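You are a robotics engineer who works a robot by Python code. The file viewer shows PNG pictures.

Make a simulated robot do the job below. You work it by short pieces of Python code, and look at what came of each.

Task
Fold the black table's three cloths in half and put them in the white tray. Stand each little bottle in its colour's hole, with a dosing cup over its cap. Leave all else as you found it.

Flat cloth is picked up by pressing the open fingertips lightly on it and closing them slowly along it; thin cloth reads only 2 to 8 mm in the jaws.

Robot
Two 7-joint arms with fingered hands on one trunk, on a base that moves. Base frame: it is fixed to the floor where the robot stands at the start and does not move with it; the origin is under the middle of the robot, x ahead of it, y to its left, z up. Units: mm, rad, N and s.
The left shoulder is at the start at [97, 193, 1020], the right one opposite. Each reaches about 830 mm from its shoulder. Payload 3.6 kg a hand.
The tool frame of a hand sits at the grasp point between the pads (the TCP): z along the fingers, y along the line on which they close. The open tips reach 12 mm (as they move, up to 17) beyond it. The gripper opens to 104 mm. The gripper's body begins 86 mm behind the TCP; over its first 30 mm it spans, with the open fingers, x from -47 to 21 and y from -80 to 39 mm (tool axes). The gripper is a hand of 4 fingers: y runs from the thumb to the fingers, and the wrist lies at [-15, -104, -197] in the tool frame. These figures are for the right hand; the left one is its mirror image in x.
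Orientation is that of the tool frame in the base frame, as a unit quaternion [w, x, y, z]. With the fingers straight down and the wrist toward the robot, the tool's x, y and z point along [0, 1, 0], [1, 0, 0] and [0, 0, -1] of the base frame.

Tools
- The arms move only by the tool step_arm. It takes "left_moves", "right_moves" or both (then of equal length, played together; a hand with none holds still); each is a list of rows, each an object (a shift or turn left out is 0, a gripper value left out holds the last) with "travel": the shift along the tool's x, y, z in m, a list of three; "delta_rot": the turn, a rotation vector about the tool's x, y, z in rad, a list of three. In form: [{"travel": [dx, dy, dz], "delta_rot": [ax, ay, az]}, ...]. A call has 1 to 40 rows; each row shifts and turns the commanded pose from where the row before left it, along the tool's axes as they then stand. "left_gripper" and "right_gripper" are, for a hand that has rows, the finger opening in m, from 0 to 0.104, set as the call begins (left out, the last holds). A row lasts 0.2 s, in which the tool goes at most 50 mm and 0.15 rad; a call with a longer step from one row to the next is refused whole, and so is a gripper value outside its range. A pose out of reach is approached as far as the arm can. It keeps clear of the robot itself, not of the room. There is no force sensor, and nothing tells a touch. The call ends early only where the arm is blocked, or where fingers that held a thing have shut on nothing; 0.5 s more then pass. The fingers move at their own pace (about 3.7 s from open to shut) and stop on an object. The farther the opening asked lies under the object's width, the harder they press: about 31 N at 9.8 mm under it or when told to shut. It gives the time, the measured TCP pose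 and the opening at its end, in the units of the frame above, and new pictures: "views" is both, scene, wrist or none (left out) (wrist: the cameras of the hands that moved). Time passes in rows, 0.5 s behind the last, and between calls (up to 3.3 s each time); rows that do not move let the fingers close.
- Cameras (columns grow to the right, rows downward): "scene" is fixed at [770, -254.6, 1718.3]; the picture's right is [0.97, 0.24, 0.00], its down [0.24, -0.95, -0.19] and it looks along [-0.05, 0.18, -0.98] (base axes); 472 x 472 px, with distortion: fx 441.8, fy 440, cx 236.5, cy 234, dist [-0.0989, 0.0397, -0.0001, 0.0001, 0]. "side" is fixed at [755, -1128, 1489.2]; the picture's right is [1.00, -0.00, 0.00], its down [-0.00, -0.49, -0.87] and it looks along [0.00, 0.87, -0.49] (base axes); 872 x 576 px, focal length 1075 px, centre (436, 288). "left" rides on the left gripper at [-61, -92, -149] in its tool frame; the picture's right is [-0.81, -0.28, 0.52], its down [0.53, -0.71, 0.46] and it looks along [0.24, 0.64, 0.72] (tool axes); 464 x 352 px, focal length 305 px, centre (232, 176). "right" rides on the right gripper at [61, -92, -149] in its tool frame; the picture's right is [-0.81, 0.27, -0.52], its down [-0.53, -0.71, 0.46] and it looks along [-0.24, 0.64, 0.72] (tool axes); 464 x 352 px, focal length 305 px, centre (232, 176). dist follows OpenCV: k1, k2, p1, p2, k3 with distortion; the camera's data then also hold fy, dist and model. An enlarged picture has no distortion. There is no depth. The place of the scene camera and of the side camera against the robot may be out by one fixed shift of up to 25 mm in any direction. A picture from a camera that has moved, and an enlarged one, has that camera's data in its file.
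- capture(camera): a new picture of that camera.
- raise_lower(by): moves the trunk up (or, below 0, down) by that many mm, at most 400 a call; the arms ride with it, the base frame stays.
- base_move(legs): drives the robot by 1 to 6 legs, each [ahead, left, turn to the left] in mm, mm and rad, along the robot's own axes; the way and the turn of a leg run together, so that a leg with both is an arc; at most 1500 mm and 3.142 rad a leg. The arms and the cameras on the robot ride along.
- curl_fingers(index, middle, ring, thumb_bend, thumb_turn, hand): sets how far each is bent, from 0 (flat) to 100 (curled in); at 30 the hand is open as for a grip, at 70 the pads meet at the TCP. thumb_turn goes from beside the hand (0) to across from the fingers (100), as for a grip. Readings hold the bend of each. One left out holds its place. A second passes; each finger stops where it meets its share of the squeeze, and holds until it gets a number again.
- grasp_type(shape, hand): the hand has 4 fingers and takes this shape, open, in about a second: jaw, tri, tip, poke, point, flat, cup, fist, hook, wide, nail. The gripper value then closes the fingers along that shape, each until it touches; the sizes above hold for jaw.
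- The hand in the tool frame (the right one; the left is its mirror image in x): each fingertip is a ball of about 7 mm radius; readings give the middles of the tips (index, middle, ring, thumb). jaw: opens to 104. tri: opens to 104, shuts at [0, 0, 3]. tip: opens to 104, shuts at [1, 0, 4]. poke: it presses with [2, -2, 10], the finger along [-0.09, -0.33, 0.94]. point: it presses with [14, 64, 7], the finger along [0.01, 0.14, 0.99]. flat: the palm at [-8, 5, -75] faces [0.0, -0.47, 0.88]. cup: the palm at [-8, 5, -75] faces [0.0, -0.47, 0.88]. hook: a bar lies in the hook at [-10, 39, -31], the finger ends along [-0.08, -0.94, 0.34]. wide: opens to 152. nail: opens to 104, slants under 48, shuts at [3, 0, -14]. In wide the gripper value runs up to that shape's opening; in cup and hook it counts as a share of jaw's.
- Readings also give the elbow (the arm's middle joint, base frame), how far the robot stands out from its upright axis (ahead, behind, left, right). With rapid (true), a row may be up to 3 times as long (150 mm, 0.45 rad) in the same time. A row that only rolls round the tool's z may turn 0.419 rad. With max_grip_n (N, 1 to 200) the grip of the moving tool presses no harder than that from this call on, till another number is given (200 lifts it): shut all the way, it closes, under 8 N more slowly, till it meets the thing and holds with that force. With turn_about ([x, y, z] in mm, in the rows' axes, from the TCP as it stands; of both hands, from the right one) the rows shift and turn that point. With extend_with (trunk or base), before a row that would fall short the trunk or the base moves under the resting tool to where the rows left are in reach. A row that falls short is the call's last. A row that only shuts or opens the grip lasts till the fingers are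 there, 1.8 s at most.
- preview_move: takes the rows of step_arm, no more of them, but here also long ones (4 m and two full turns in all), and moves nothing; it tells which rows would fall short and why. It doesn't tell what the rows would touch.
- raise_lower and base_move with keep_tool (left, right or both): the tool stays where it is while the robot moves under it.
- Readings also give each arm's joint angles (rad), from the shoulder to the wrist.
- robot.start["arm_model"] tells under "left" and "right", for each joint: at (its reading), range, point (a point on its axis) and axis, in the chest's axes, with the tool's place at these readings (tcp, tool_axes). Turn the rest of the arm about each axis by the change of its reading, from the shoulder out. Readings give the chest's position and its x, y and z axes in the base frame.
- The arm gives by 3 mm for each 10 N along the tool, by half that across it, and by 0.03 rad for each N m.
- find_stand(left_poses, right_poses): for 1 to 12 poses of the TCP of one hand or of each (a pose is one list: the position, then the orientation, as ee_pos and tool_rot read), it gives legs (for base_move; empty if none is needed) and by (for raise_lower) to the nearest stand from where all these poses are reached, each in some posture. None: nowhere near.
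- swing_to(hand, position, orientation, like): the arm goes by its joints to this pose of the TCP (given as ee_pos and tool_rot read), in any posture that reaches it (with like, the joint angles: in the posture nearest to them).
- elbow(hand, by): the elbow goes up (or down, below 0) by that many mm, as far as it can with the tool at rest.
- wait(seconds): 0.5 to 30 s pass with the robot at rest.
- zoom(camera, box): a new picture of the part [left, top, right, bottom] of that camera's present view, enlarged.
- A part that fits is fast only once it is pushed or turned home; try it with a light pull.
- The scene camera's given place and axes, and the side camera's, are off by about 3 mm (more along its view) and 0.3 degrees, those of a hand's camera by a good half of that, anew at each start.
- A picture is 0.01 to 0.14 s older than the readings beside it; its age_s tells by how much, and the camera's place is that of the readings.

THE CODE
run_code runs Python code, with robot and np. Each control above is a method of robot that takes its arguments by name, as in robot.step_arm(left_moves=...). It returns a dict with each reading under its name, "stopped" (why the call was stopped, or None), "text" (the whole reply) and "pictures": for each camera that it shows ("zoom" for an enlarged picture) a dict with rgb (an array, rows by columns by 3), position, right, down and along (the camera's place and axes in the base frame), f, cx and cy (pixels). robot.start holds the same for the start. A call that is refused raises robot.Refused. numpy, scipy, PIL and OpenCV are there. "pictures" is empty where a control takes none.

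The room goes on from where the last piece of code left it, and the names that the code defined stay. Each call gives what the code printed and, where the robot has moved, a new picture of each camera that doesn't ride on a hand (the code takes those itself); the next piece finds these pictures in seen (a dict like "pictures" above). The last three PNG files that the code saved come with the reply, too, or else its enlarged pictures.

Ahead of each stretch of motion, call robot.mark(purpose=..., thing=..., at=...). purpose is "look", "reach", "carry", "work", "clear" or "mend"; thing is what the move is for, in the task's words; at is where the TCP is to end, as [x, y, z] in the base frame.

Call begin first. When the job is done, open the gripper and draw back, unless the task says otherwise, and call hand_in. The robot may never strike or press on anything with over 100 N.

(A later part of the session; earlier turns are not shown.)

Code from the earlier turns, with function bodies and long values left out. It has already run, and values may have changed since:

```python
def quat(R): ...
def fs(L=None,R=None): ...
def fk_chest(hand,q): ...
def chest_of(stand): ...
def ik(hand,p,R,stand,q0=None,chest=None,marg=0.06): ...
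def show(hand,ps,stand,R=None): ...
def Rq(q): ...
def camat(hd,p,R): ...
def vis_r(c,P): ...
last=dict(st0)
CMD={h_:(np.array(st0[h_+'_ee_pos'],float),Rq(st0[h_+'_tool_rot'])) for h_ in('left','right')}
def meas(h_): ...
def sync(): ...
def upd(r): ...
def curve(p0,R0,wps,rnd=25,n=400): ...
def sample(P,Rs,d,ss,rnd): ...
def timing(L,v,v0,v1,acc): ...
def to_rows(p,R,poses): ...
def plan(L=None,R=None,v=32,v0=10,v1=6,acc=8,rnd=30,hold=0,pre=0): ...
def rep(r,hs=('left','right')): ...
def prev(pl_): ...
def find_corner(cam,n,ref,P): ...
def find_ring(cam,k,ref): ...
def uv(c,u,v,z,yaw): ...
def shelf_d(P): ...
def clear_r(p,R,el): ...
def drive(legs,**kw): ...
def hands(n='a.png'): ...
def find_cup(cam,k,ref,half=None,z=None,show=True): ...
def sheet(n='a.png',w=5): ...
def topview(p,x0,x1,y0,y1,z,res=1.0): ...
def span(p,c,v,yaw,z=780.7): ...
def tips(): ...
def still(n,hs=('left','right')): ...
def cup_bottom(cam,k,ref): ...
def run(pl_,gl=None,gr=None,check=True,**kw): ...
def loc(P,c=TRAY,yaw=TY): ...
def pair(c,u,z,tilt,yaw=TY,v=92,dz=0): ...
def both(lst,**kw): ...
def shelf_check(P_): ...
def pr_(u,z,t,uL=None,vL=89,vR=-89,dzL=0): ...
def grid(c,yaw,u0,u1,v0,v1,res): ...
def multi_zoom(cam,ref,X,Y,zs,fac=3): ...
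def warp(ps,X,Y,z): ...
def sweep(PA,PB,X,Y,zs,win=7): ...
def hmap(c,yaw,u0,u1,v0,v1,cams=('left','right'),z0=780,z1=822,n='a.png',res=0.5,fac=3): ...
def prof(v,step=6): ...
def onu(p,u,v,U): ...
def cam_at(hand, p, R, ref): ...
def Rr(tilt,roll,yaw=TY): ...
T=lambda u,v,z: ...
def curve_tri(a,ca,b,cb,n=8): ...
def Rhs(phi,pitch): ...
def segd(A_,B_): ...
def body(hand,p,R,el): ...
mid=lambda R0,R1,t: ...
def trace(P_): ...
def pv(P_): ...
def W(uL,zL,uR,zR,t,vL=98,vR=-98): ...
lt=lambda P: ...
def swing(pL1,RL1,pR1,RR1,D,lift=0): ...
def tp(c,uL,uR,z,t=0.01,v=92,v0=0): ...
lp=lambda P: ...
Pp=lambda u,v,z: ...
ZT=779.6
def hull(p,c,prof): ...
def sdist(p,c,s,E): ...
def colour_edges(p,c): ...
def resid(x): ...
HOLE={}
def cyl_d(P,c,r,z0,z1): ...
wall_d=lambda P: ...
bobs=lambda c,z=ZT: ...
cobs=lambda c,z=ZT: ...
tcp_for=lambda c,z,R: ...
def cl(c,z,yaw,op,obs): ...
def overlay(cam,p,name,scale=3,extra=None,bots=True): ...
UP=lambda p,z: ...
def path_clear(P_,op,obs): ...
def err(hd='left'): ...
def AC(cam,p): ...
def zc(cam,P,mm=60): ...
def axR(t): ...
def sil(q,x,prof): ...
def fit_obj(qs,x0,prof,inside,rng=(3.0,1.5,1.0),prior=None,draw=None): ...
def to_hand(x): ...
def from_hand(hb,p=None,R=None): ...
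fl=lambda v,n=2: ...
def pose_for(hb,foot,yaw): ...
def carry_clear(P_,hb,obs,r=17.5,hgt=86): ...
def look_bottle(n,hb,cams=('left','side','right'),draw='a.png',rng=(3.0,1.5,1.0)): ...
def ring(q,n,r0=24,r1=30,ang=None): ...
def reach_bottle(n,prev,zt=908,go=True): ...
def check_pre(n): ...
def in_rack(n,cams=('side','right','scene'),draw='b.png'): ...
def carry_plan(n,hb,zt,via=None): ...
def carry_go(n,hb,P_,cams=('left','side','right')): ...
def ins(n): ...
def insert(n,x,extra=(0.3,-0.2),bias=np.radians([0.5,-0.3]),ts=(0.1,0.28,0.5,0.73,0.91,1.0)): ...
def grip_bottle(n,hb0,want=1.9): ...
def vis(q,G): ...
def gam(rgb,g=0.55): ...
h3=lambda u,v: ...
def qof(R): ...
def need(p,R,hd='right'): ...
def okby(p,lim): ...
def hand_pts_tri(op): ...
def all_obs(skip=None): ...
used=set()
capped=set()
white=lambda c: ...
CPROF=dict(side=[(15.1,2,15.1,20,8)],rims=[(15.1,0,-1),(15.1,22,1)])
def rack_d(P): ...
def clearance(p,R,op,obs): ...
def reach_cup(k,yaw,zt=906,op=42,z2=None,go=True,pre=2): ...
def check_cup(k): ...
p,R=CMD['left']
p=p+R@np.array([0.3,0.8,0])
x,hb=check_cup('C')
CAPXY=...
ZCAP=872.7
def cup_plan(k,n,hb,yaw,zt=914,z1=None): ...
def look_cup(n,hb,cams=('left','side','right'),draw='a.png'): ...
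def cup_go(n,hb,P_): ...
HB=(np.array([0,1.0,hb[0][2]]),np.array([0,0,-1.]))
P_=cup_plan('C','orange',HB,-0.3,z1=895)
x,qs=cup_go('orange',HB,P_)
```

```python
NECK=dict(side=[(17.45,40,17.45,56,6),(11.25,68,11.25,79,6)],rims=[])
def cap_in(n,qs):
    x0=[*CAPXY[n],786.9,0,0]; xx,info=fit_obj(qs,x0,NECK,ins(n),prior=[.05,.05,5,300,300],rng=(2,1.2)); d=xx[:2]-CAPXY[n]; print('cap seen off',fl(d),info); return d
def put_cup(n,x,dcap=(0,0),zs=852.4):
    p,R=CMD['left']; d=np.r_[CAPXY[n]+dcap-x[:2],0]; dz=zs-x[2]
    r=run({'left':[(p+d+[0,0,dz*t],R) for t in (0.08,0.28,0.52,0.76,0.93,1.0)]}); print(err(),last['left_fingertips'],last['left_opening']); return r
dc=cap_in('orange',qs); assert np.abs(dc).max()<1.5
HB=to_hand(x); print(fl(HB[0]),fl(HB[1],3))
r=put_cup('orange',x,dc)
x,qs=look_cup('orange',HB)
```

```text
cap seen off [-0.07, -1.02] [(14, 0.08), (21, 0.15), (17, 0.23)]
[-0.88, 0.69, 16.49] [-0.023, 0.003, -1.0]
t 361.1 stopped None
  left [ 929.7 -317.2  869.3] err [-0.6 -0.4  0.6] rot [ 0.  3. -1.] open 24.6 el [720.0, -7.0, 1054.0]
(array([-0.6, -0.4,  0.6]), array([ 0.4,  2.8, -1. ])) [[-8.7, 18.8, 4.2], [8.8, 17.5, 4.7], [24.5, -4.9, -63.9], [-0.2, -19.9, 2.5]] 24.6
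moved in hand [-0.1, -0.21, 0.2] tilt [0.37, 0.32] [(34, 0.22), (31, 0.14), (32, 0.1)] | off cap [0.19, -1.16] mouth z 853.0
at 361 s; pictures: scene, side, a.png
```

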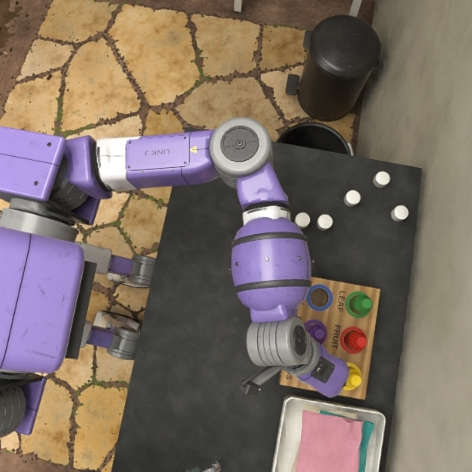

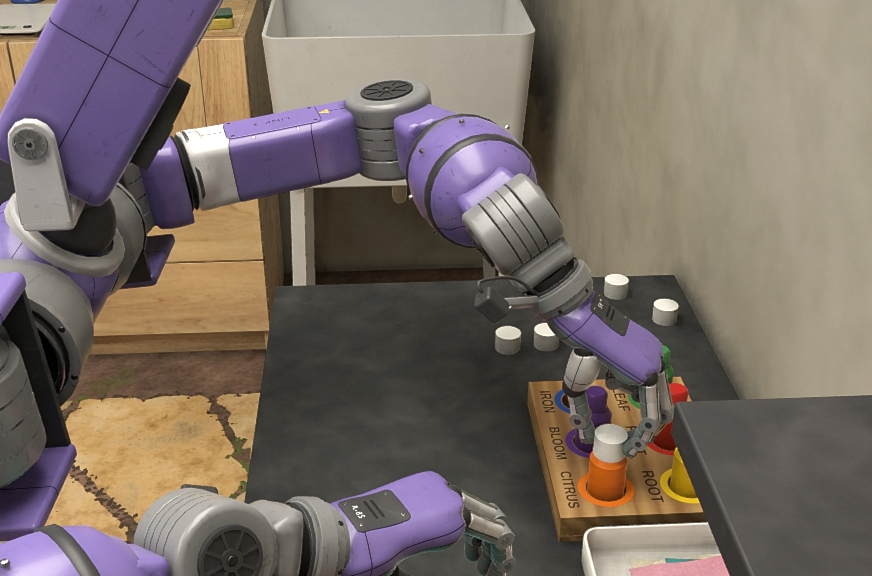

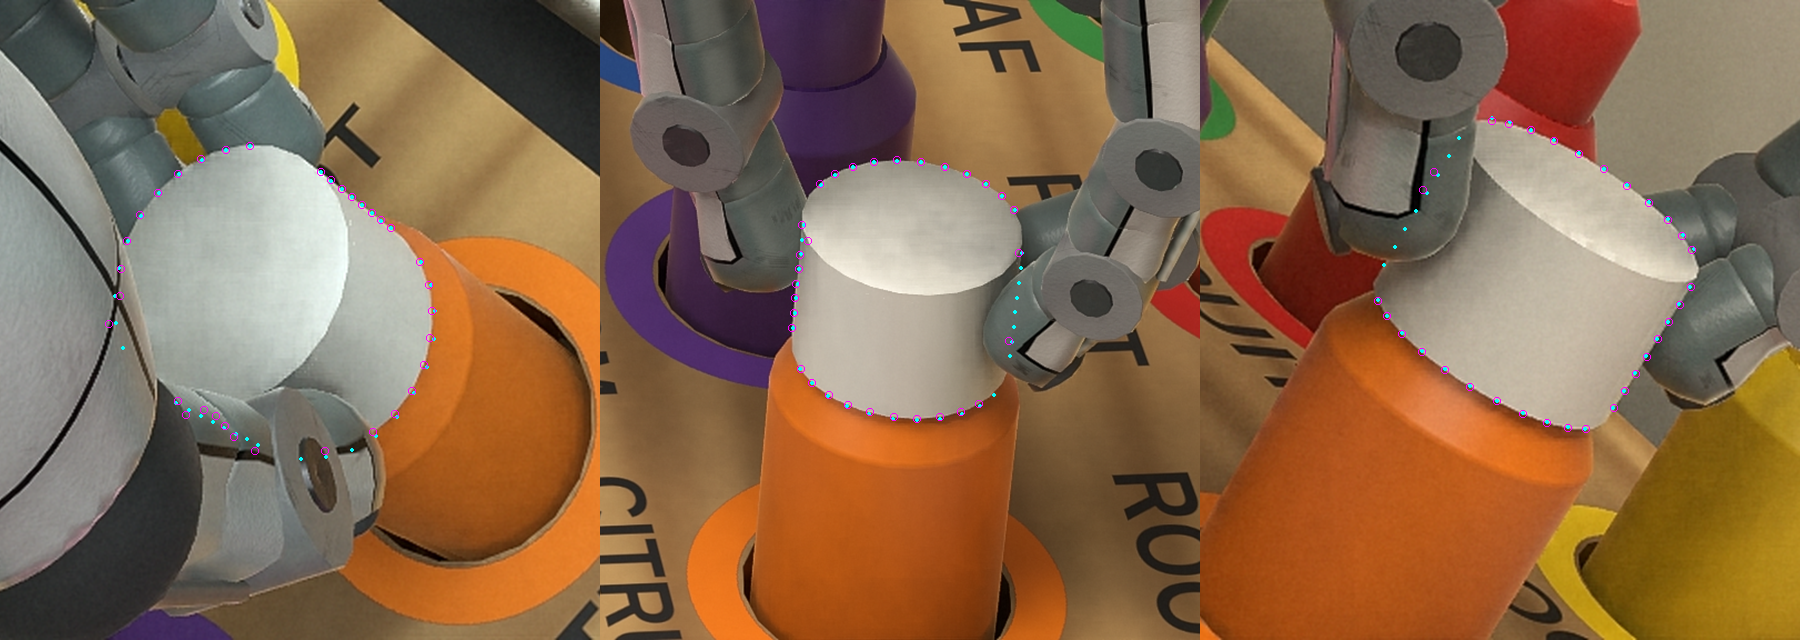

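```python
used.add('C'); capped.add('orange')
P_=reach_cup('B',-0.85,op=42,zt=910,z2=895)
x,hb=check_cup('B')
def cup_on(n,cams=('side','right','scene'),draw='b.png'):
    x0=[*CAPXY[n],852.5,0,0]; qs=[zc(c,[*CAPXY[n],855],38) for c in cams]
    x,info=fit_obj(qs,x0,CPROF,white,draw=draw,prior=[.02,.02,.02,3,3],rng=(2.5,1.5,1)); print(n,'cup off cap',fl(x[:2]-CAPXY[n]),'mouth z',round(x[2],1),'tilt',fl(np.degrees(x[3:])),info); return x
_=cup_on('orange')
```

```text
19 every row is in reach [6, 6, 6, 6, 13, 21, 24, 23, 22, 30, 44, 54, 75, 81, 56, 28, 10, 6, 6]
t 366.3 stopped None
  left [901.7 -13.7 796.3] err [-0.4 -0.2 -0.4] rot [-1.  4. -6.] open 41.0 el [573.0, 172.0, 1001.0]
(array([-0.4, -0.2, -0.4]), array([-1.4,  3.7, -5.8])) 41.0 [[-9.4, 27.7, 3.6], [9.2, 27.9, 4.7], [25.0, -7.1, -55.9], [0.8, -28.8, 3.1]]
vs table place [-0.19, -1.85, 1.12] tilt [-1.01, -0.52] [(25, 0.2), (30, 0.08), (13, 0.55)] in hand [-0.49, 2.1, 15.58] [0.001, -0.021, -1.0]
orange cup off cap [0.48, -0.5] mouth z 852.7 tilt [-0.86, -0.25] [(31, 0.08), (38, 0.25), (37, 0.16)]
at 366 s; pictures: scene, side, a.png, b.png
```

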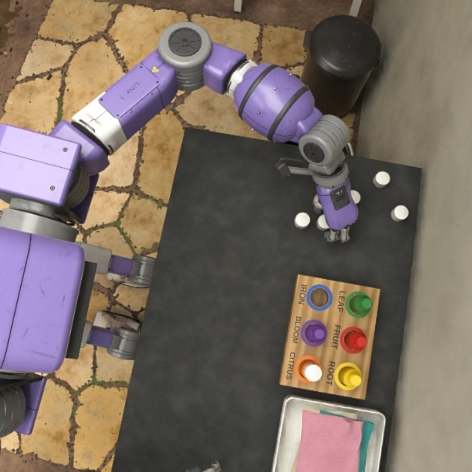

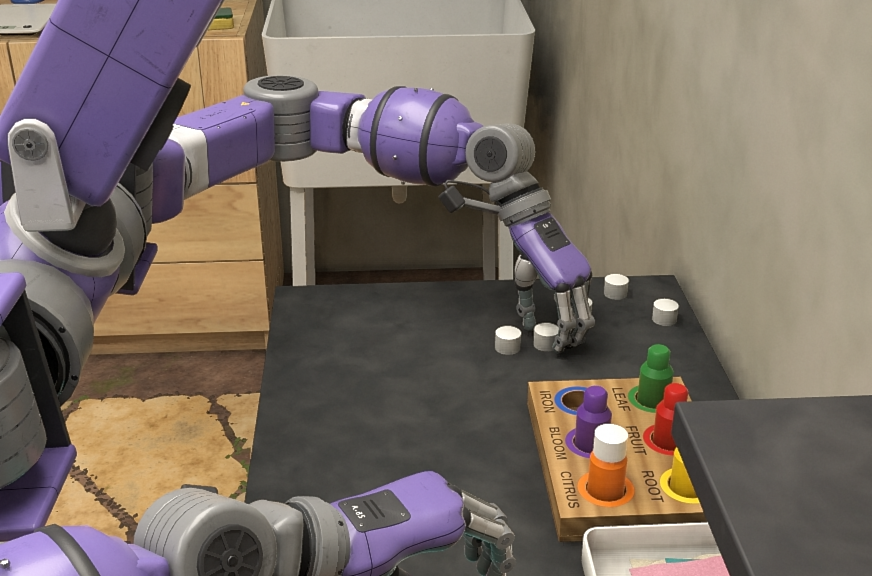

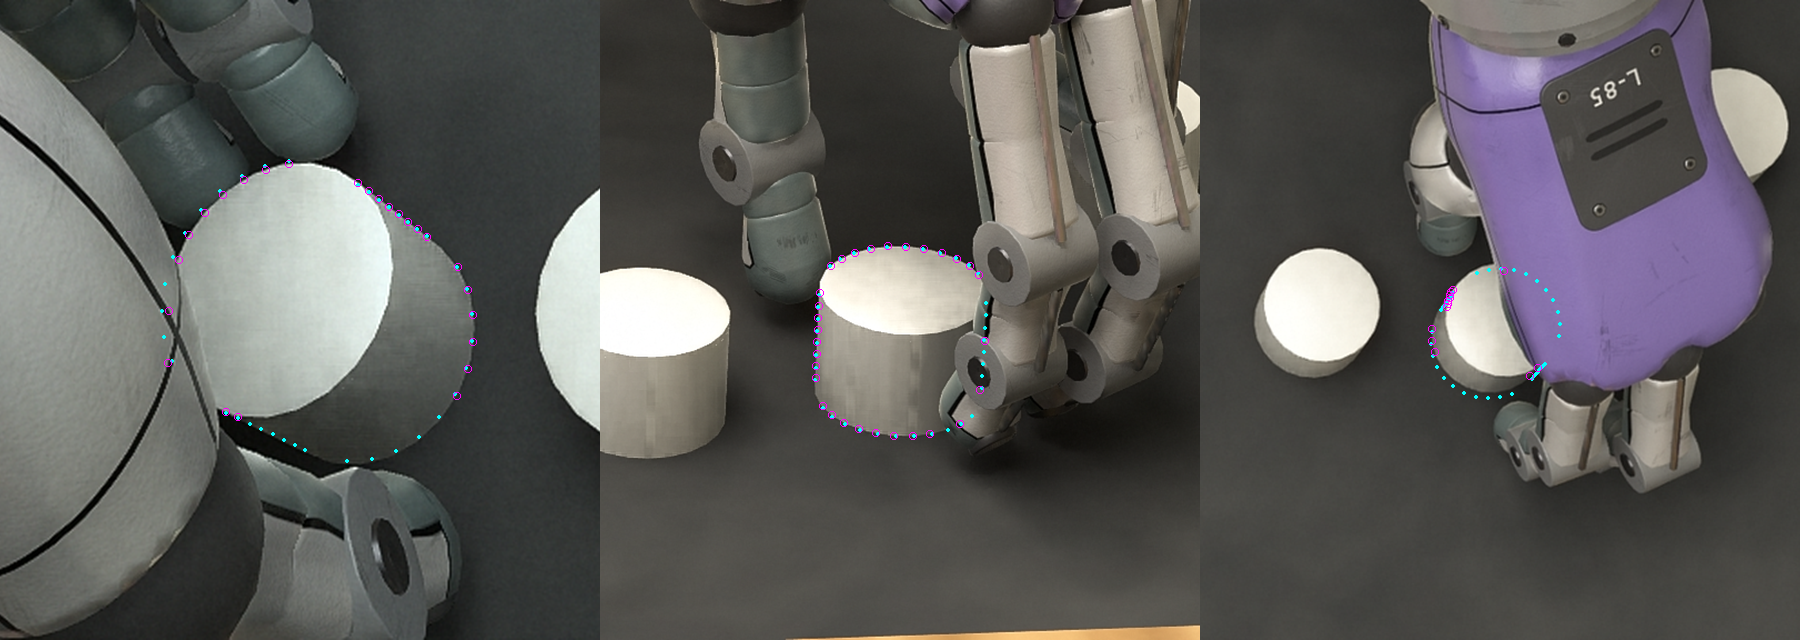

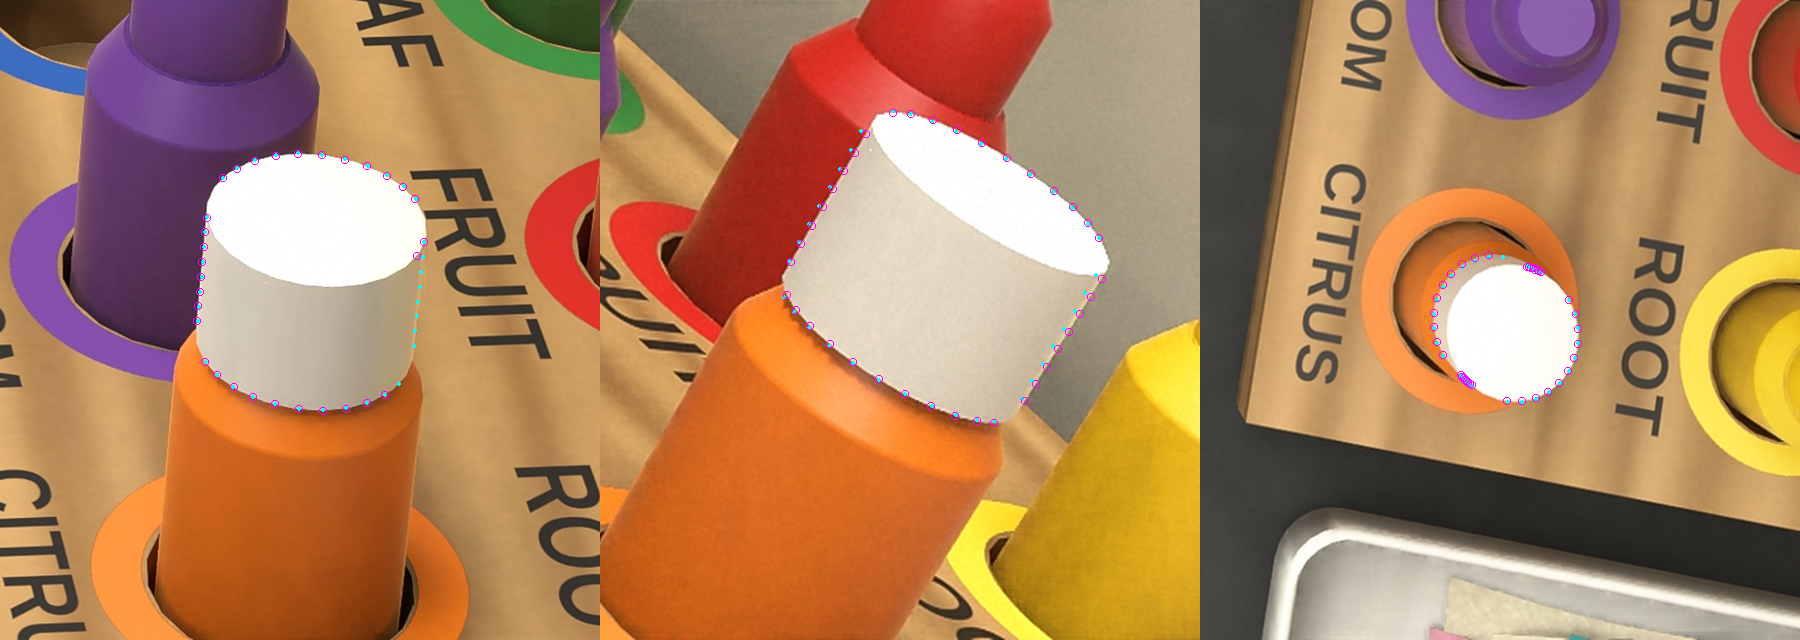

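```python
def grip_cup(k,hb0):
    p,R=CMD['left']; sh=np.clip((hb0[0][:2]-[0,1.2])*0.6,-1,1); p=p+R@np.r_[sh,0]
    r=run({'left':[(p,R)]*4},gl=23,max_grip_n=5,quiet=True); print('gripped',last['left_opening'],last['left_fingertips'],err())
    x,hb=check_cup(k); assert np.abs(np.degrees(x[3:])).max()<4 and np.hypot(*(hb[0][:2]-[0,1]))<2.2 and 23<last['left_opening']<27
    return np.array([-0.5,0.8,meas('left')[0][2]-ZT-0.4]),np.array([0,0,-1.])
HB=grip_cup('B',hb)
P_=cup_plan('B','yellow',HB,-0.5,z1=900)
x,qs=cup_go('yellow',HB,P_); dc=cap_in('yellow',qs)
```

```text
gripped 26.2 [[-9.0, 19.0, 3.4], [8.3, 18.3, 4.3], [25.1, -6.3, -63.0], [-0.1, -21.6, 2.8]] (array([-0.5,  0.4, -0.3]), array([-0.7,  1.9, -5.8]))
vs table place [-0.77, -1.2, 1.72] tilt [-1.02, 0.84] [(29, 0.25), (28, 0.11), (10, 0.52)] in hand [-0.53, 1.21, 15.08] [0.021, -0.004, -1.0]
19 every row is in reach 
 cup [17, 17, 17, 19, 32, 52, 74, 87, 77, 49, 28, 24, 22, 21, 22, 23, 20, 10, 6] 
 hand [17, 17, 20, 27, 42, 62, 82, 91, 63, 41, 27, 26, 26, 26, 29, 29, 26, 17, 14]
t 372.4 stopped None
  left [1008.9 -312.4  894.9] err [-0.8 -0.  -0.2] rot [ 2.  4. -3.] open 25.6 el [728.0, -40.0, 1062.0]
(array([-0.8, -0. , -0.2]), array([ 2.4,  3.8, -3. ])) [[-9.0, 19.0, 3.4], [8.3, 18.3, 4.3], [24.6, -4.3, -64.3], [-0.1, -21.6, 2.8]] 25.6
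moved in hand [0.5, 0.29, 0.35] tilt [-0.24, 0.69] [(29, 0.18), (14, 0.37), (33, 0.11)] | off cap [-0.41, 0.28] mouth z 878.8
cap seen off [-0.24, -0.68] [(15, 0.13), (6, 0.06), (18, 0.15)]
at 372 s; pictures: scene, side, a.png
```

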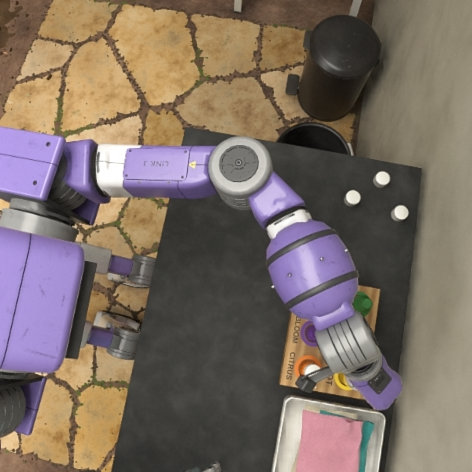

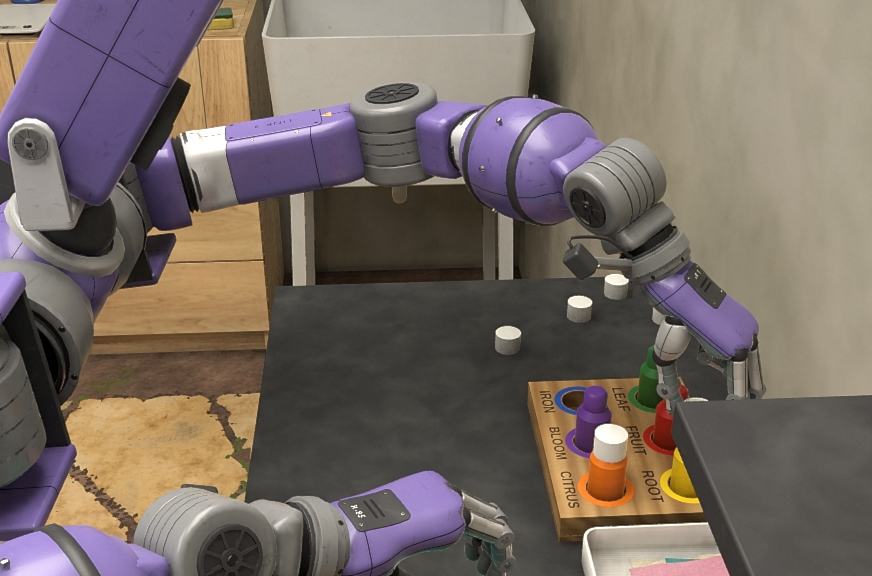

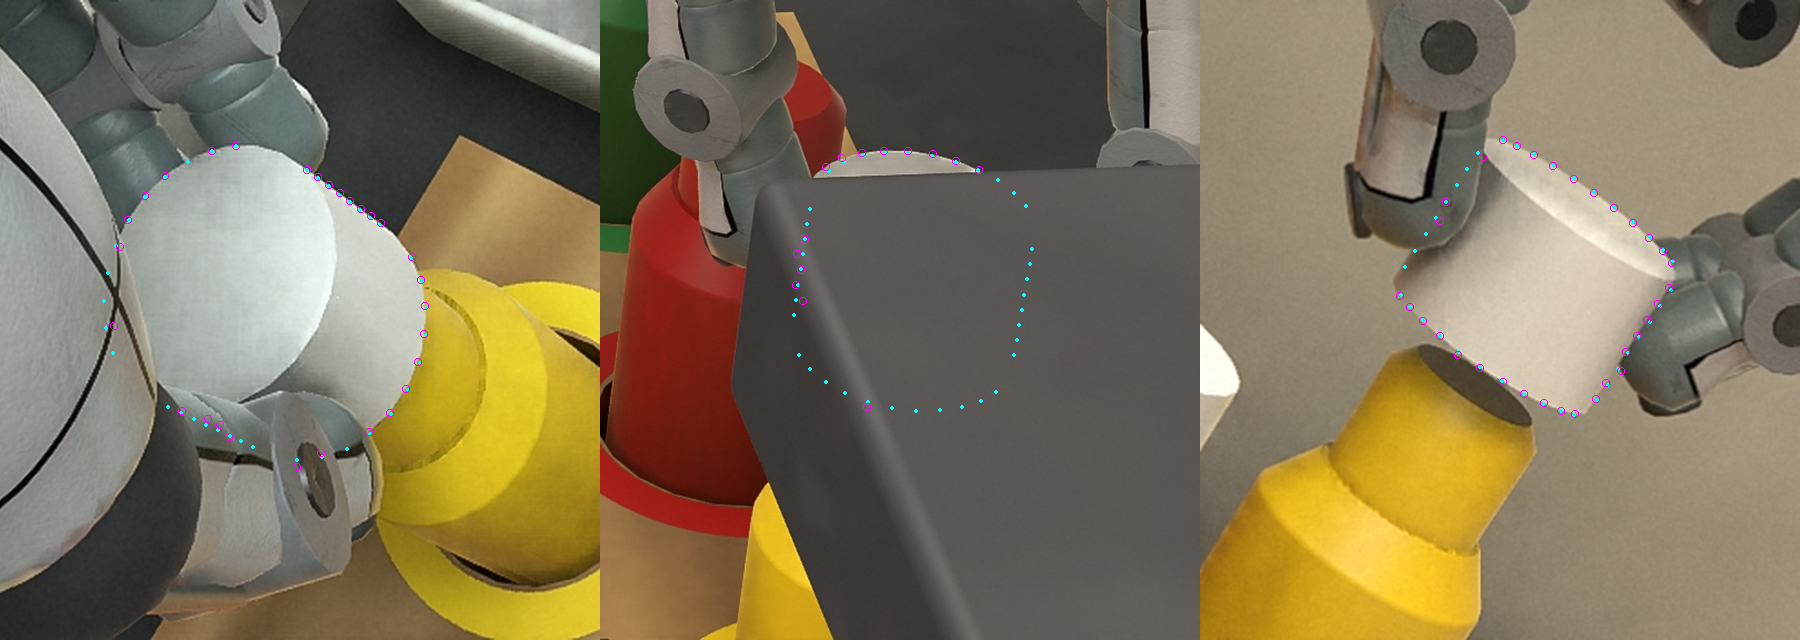

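```python
def finish_cup(k,n,x,dc):
    assert np.abs(dc).max()<1.6 and np.hypot(*(x[:2]-CAPXY[n]-dc))<3.5 and np.abs(np.degrees(x[3:])).max()<4
    hb=to_hand(x); r=put_cup(n,x,dc,zs=852.3); x,qs=look_cup(n,hb,draw='c.png')
    assert x[2]<854.2 and np.abs(np.degrees(x[3:])).max()<5
    used.add(k); capped.add(n)
finish_cup('B','yellow',x,dc)
P_=reach_cup('A',-0.4,op=42,zt=912,z2=900)
x,hb=check_cup('A'); _=cup_on('yellow',cams=('right','scene'))
```

```text
t 373.9 stopped None
  left [1008.5 -314.   868.9] err [-1.4 -0.7  0.3] rot [ 2.  4. -5.] open 24.0 el [729.0, -39.0, 1048.0]
(array([-1.4, -0.7,  0.3]), array([ 2.4,  3.8, -4.7])) [[-9.0, 19.0, 3.4], [8.7, 18.1, 3.9], [24.6, -4.3, -64.3], [-0.5, -21.3, 2.8]] 24.0
moved in hand [0.57, 0.19, 0.18] tilt [2.31, -1.63] [(29, 0.13), (0, None), (30, 0.16)] | off cap [-0.24, -1.14] mouth z 853.0
20 every row is in reach [5, 5, 5, 6, 13, 21, 25, 25, 25, 32, 34, 47, 73, 89, 83, 54, 27, 9, 6, 6]
t 379.2 stopped None
  left [853.9 -20.8 796.4] err [-0.5  0.2 -0.3] rot [-3.  1.  1.] open 42.9 el [523.0, 194.0, 1015.0]
(array([-0.5,  0.2, -0.3]), array([-2.8,  0.6,  1.3])) 42.9 [[-9.5, 28.1, 4.3], [8.5, 28.3, 4.2], [25.3, -7.4, -55.8], [0.4, -28.9, 3.7]]
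vs table place [0.09, -1.35, 0.73] tilt [-0.92, -0.4] [(25, 0.11), (31, 0.07), (19, 0.48)] in hand [-0.79, 2.05, 16.07] [0.009, -0.012, -1.0]
yellow cup off cap [-0.54, -0.6] mouth z 853.0 tilt [1.42, -2.35] [(38, 0.15), (36, 0.26)]
at 379 s; pictures: scene, side, c.png, a.png, b.png
```

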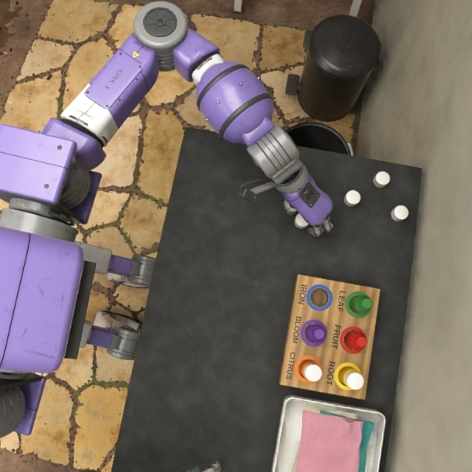

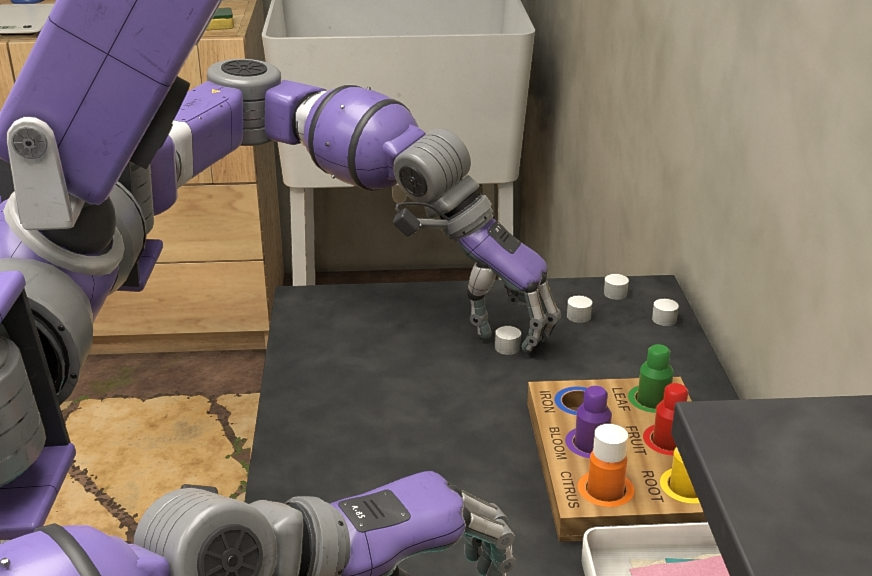

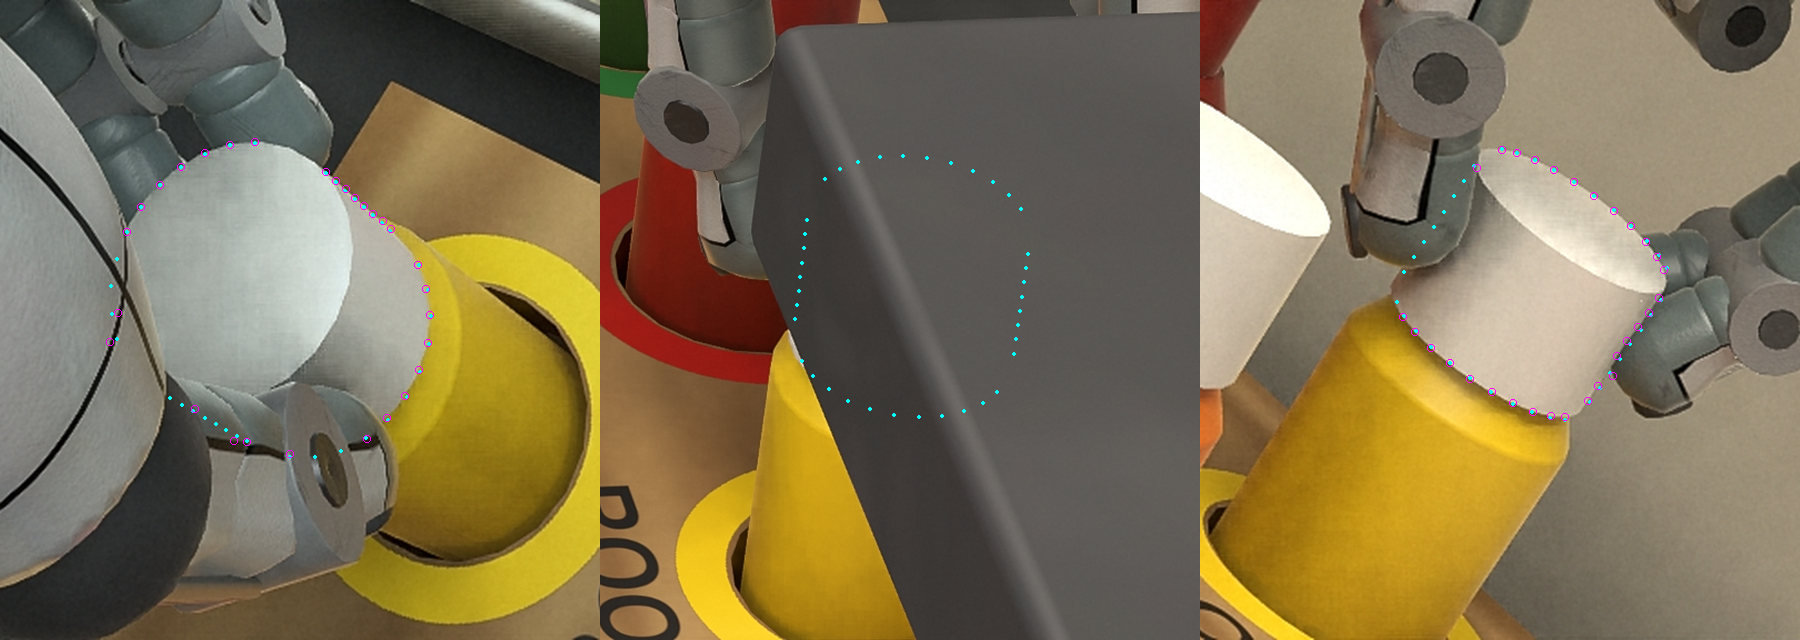

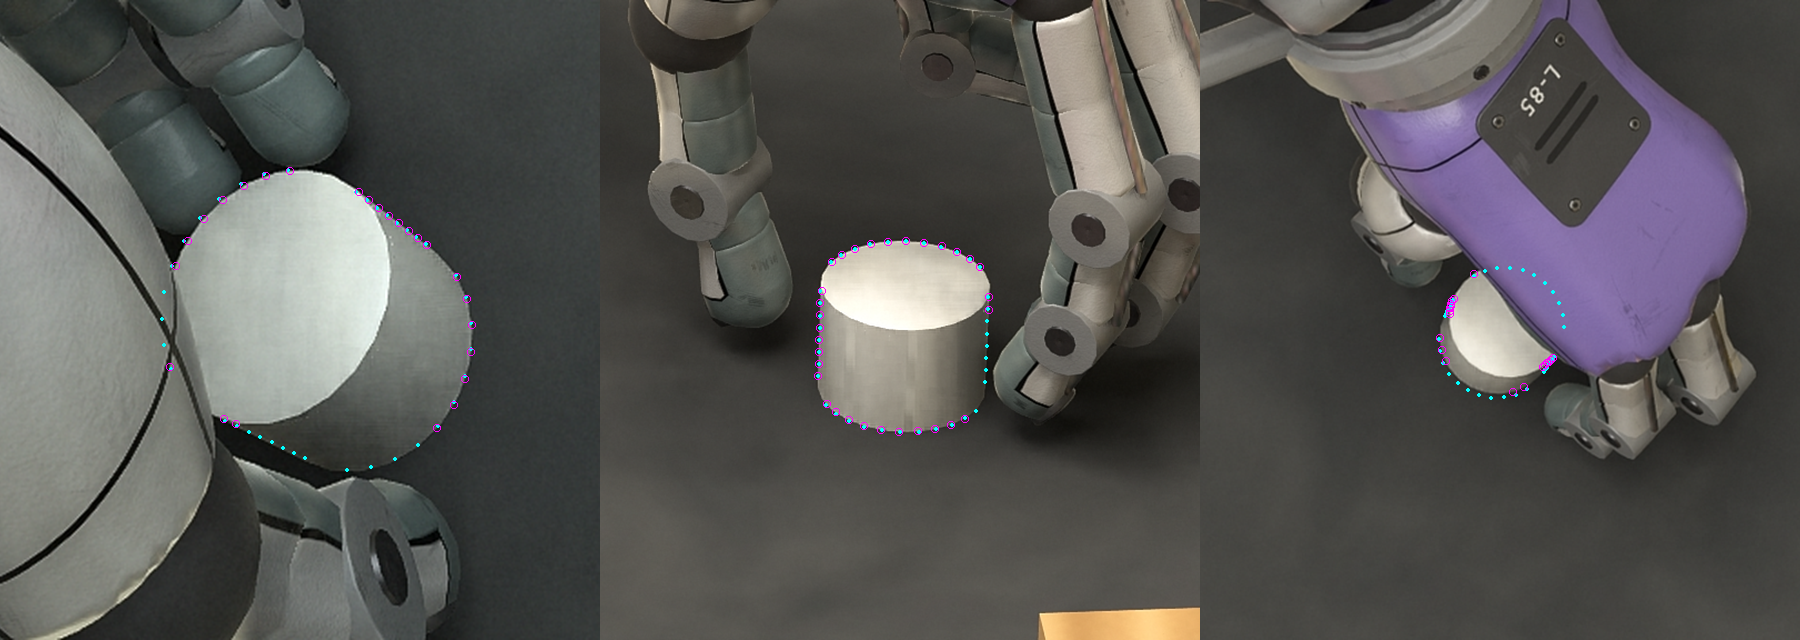

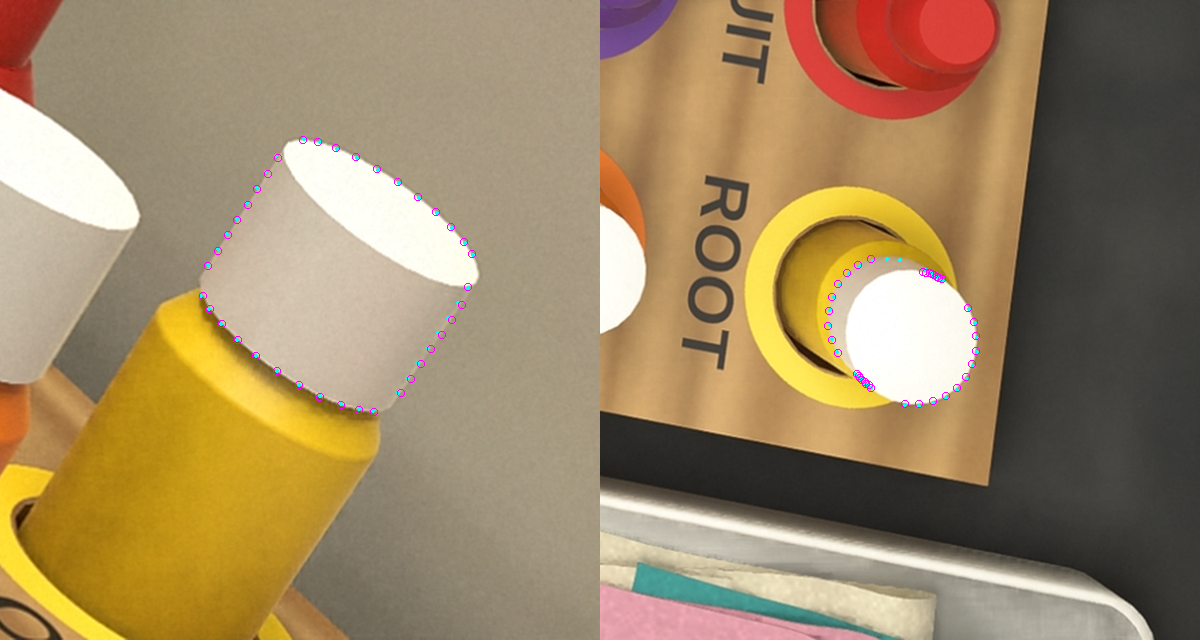

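```python
HB=grip_cup('A',hb)
P_=cup_plan('A','purple',HB,-0.4,z1=885)
x,qs=cup_go('purple',HB,P_); dc=cap_in('purple',qs)
```

```text
gripped 25.6 [[-8.2, 18.7, 4.3], [8.7, 17.8, 3.1], [25.3, -6.1, -63.1], [0.0, -21.2, 2.2]] (array([-0.6, -0.3, -0.3]), array([-2.8,  0.6,  1.3]))
vs table place [-0.56, -0.78, 1.17] tilt [0.17, 1.11] [(29, 0.24), (33, 0.08), (17, 0.4)] in hand [0.42, 0.62, 15.63] [0.002, 0.02, -1.0]
16 every row is in reach 
 cup [91, 91, 91, 91, 95, 103, 116, 123, 100, 75, 43, 23, 21, 21, 10, 6] 
 hand [66, 69, 75, 83, 91, 103, 97, 81, 76, 65, 40, 27, 26, 27, 18, 13]
t 384.7 stopped None
  left [ 924.4 -245.7  895.4] err [-0.9 -0.1  0.3] rot [-4. -1.  1.] open 23.4 el [688.0, 58.0, 1067.0]
(array([-0.9, -0.1,  0.3]), array([-4.4, -0.5,  1.3])) [[-9.2, 17.6, 4.5], [8.7, 17.8, 3.1], [25.0, -4.6, -64.5], [0.2, -20.7, 3.2]] 23.4
moved in hand [-0.02, 0.75, 0.35] tilt [0.23, -0.27] [(26, 0.11), (30, 0.07), (31, 0.05)] | off cap [-0.9, 0.53] mouth z 879.4
cap seen off [0.01, -0.21] [(9, 0.17), (15, 0.11), (12, 0.18)]
at 385 s; pictures: scene, side, a.png
```

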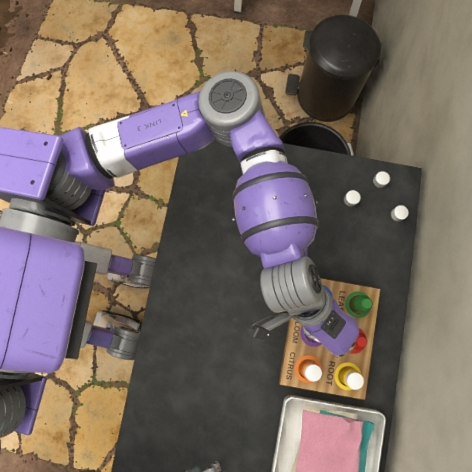

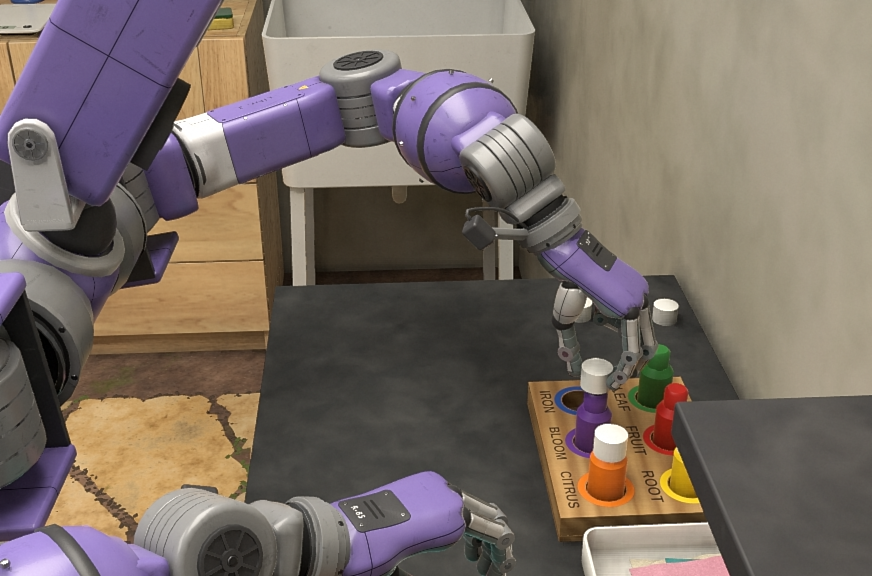

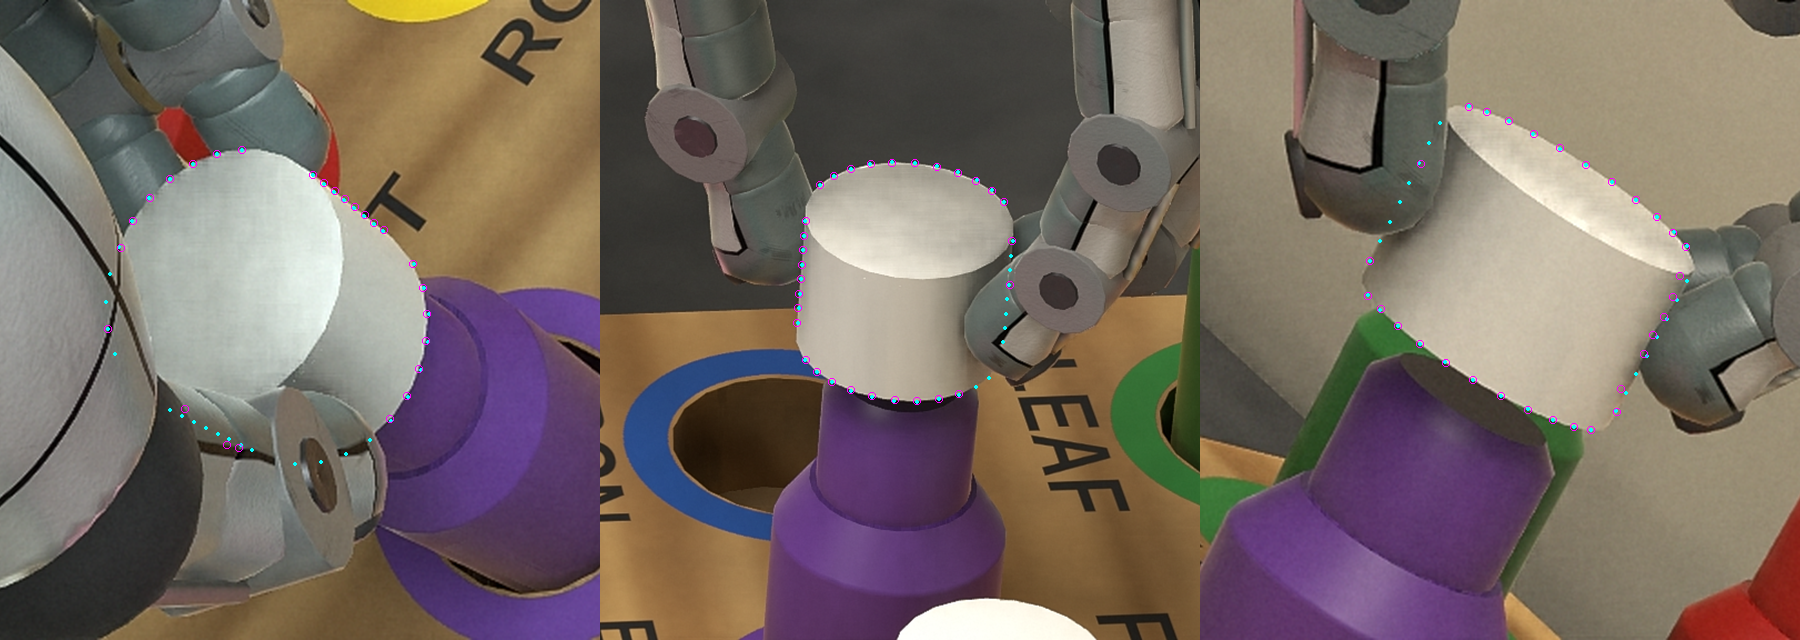

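```python
finish_cup('A','purple',x,dc)
P_=reach_cup('D',-0.5,op=42,zt=912,z2=895)
x,hb=check_cup('D'); _=cup_on('purple')
```

```text
t 386.4 stopped None
  left [ 925.5 -246.7  868.6] err [-0.7 -0.4  0.6] rot [-2. -1.  1.] open 25.0 el [690.0, 59.0, 1053.0]
(array([-0.7, -0.4,  0.6]), array([-1.7, -1.1,  1.3])) [[-9.2, 17.6, 4.5], [8.7, 17.8, 3.1], [25.6, -6.4, -60.8], [0.2, -20.7, 3.2]] 25.0
moved in hand [-0.6, 0.0, 0.59] tilt [0.17, 0.16] [(29, 0.13), (30, 0.06), (29, 0.07)] | off cap [-0.39, -0.42] mouth z 853.1
19 every row is in reach [5, 5, 5, 6, 13, 22, 26, 35, 35, 43, 63, 90, 89, 81, 54, 27, 10, 6, 6]
t 391.6 stopped None
  left [949.6  53.1 796.6] err [-0.1  0.2 -0.1] rot [ 4.  5. -5.] open 41.6 el [582.0, 168.0, 1006.0]
(array([-0.1,  0.2, -0.1]), array([ 4.1,  4.8, -4.7])) 41.6 [[-9.1, 28.4, 4.2], [8.1, 28.3, 4.6], [24.8, -7.5, -54.7], [-0.1, -28.5, 2.3]]
vs table place [0.03, -0.1, 0.24] tilt [-0.44, 0.2] [(18, 0.52), (30, 0.04), (30, 0.09)] in hand [0.1, 1.21, 16.75] [0.01, -0.007, -1.0]
purple cup off cap [-0.16, 0.51] mouth z 852.8 tilt [-0.03, -0.04] [(28, 0.11), (32, 0.22), (38, 0.07)]
at 392 s; pictures: scene, side, c.png, a.png, b.png
```

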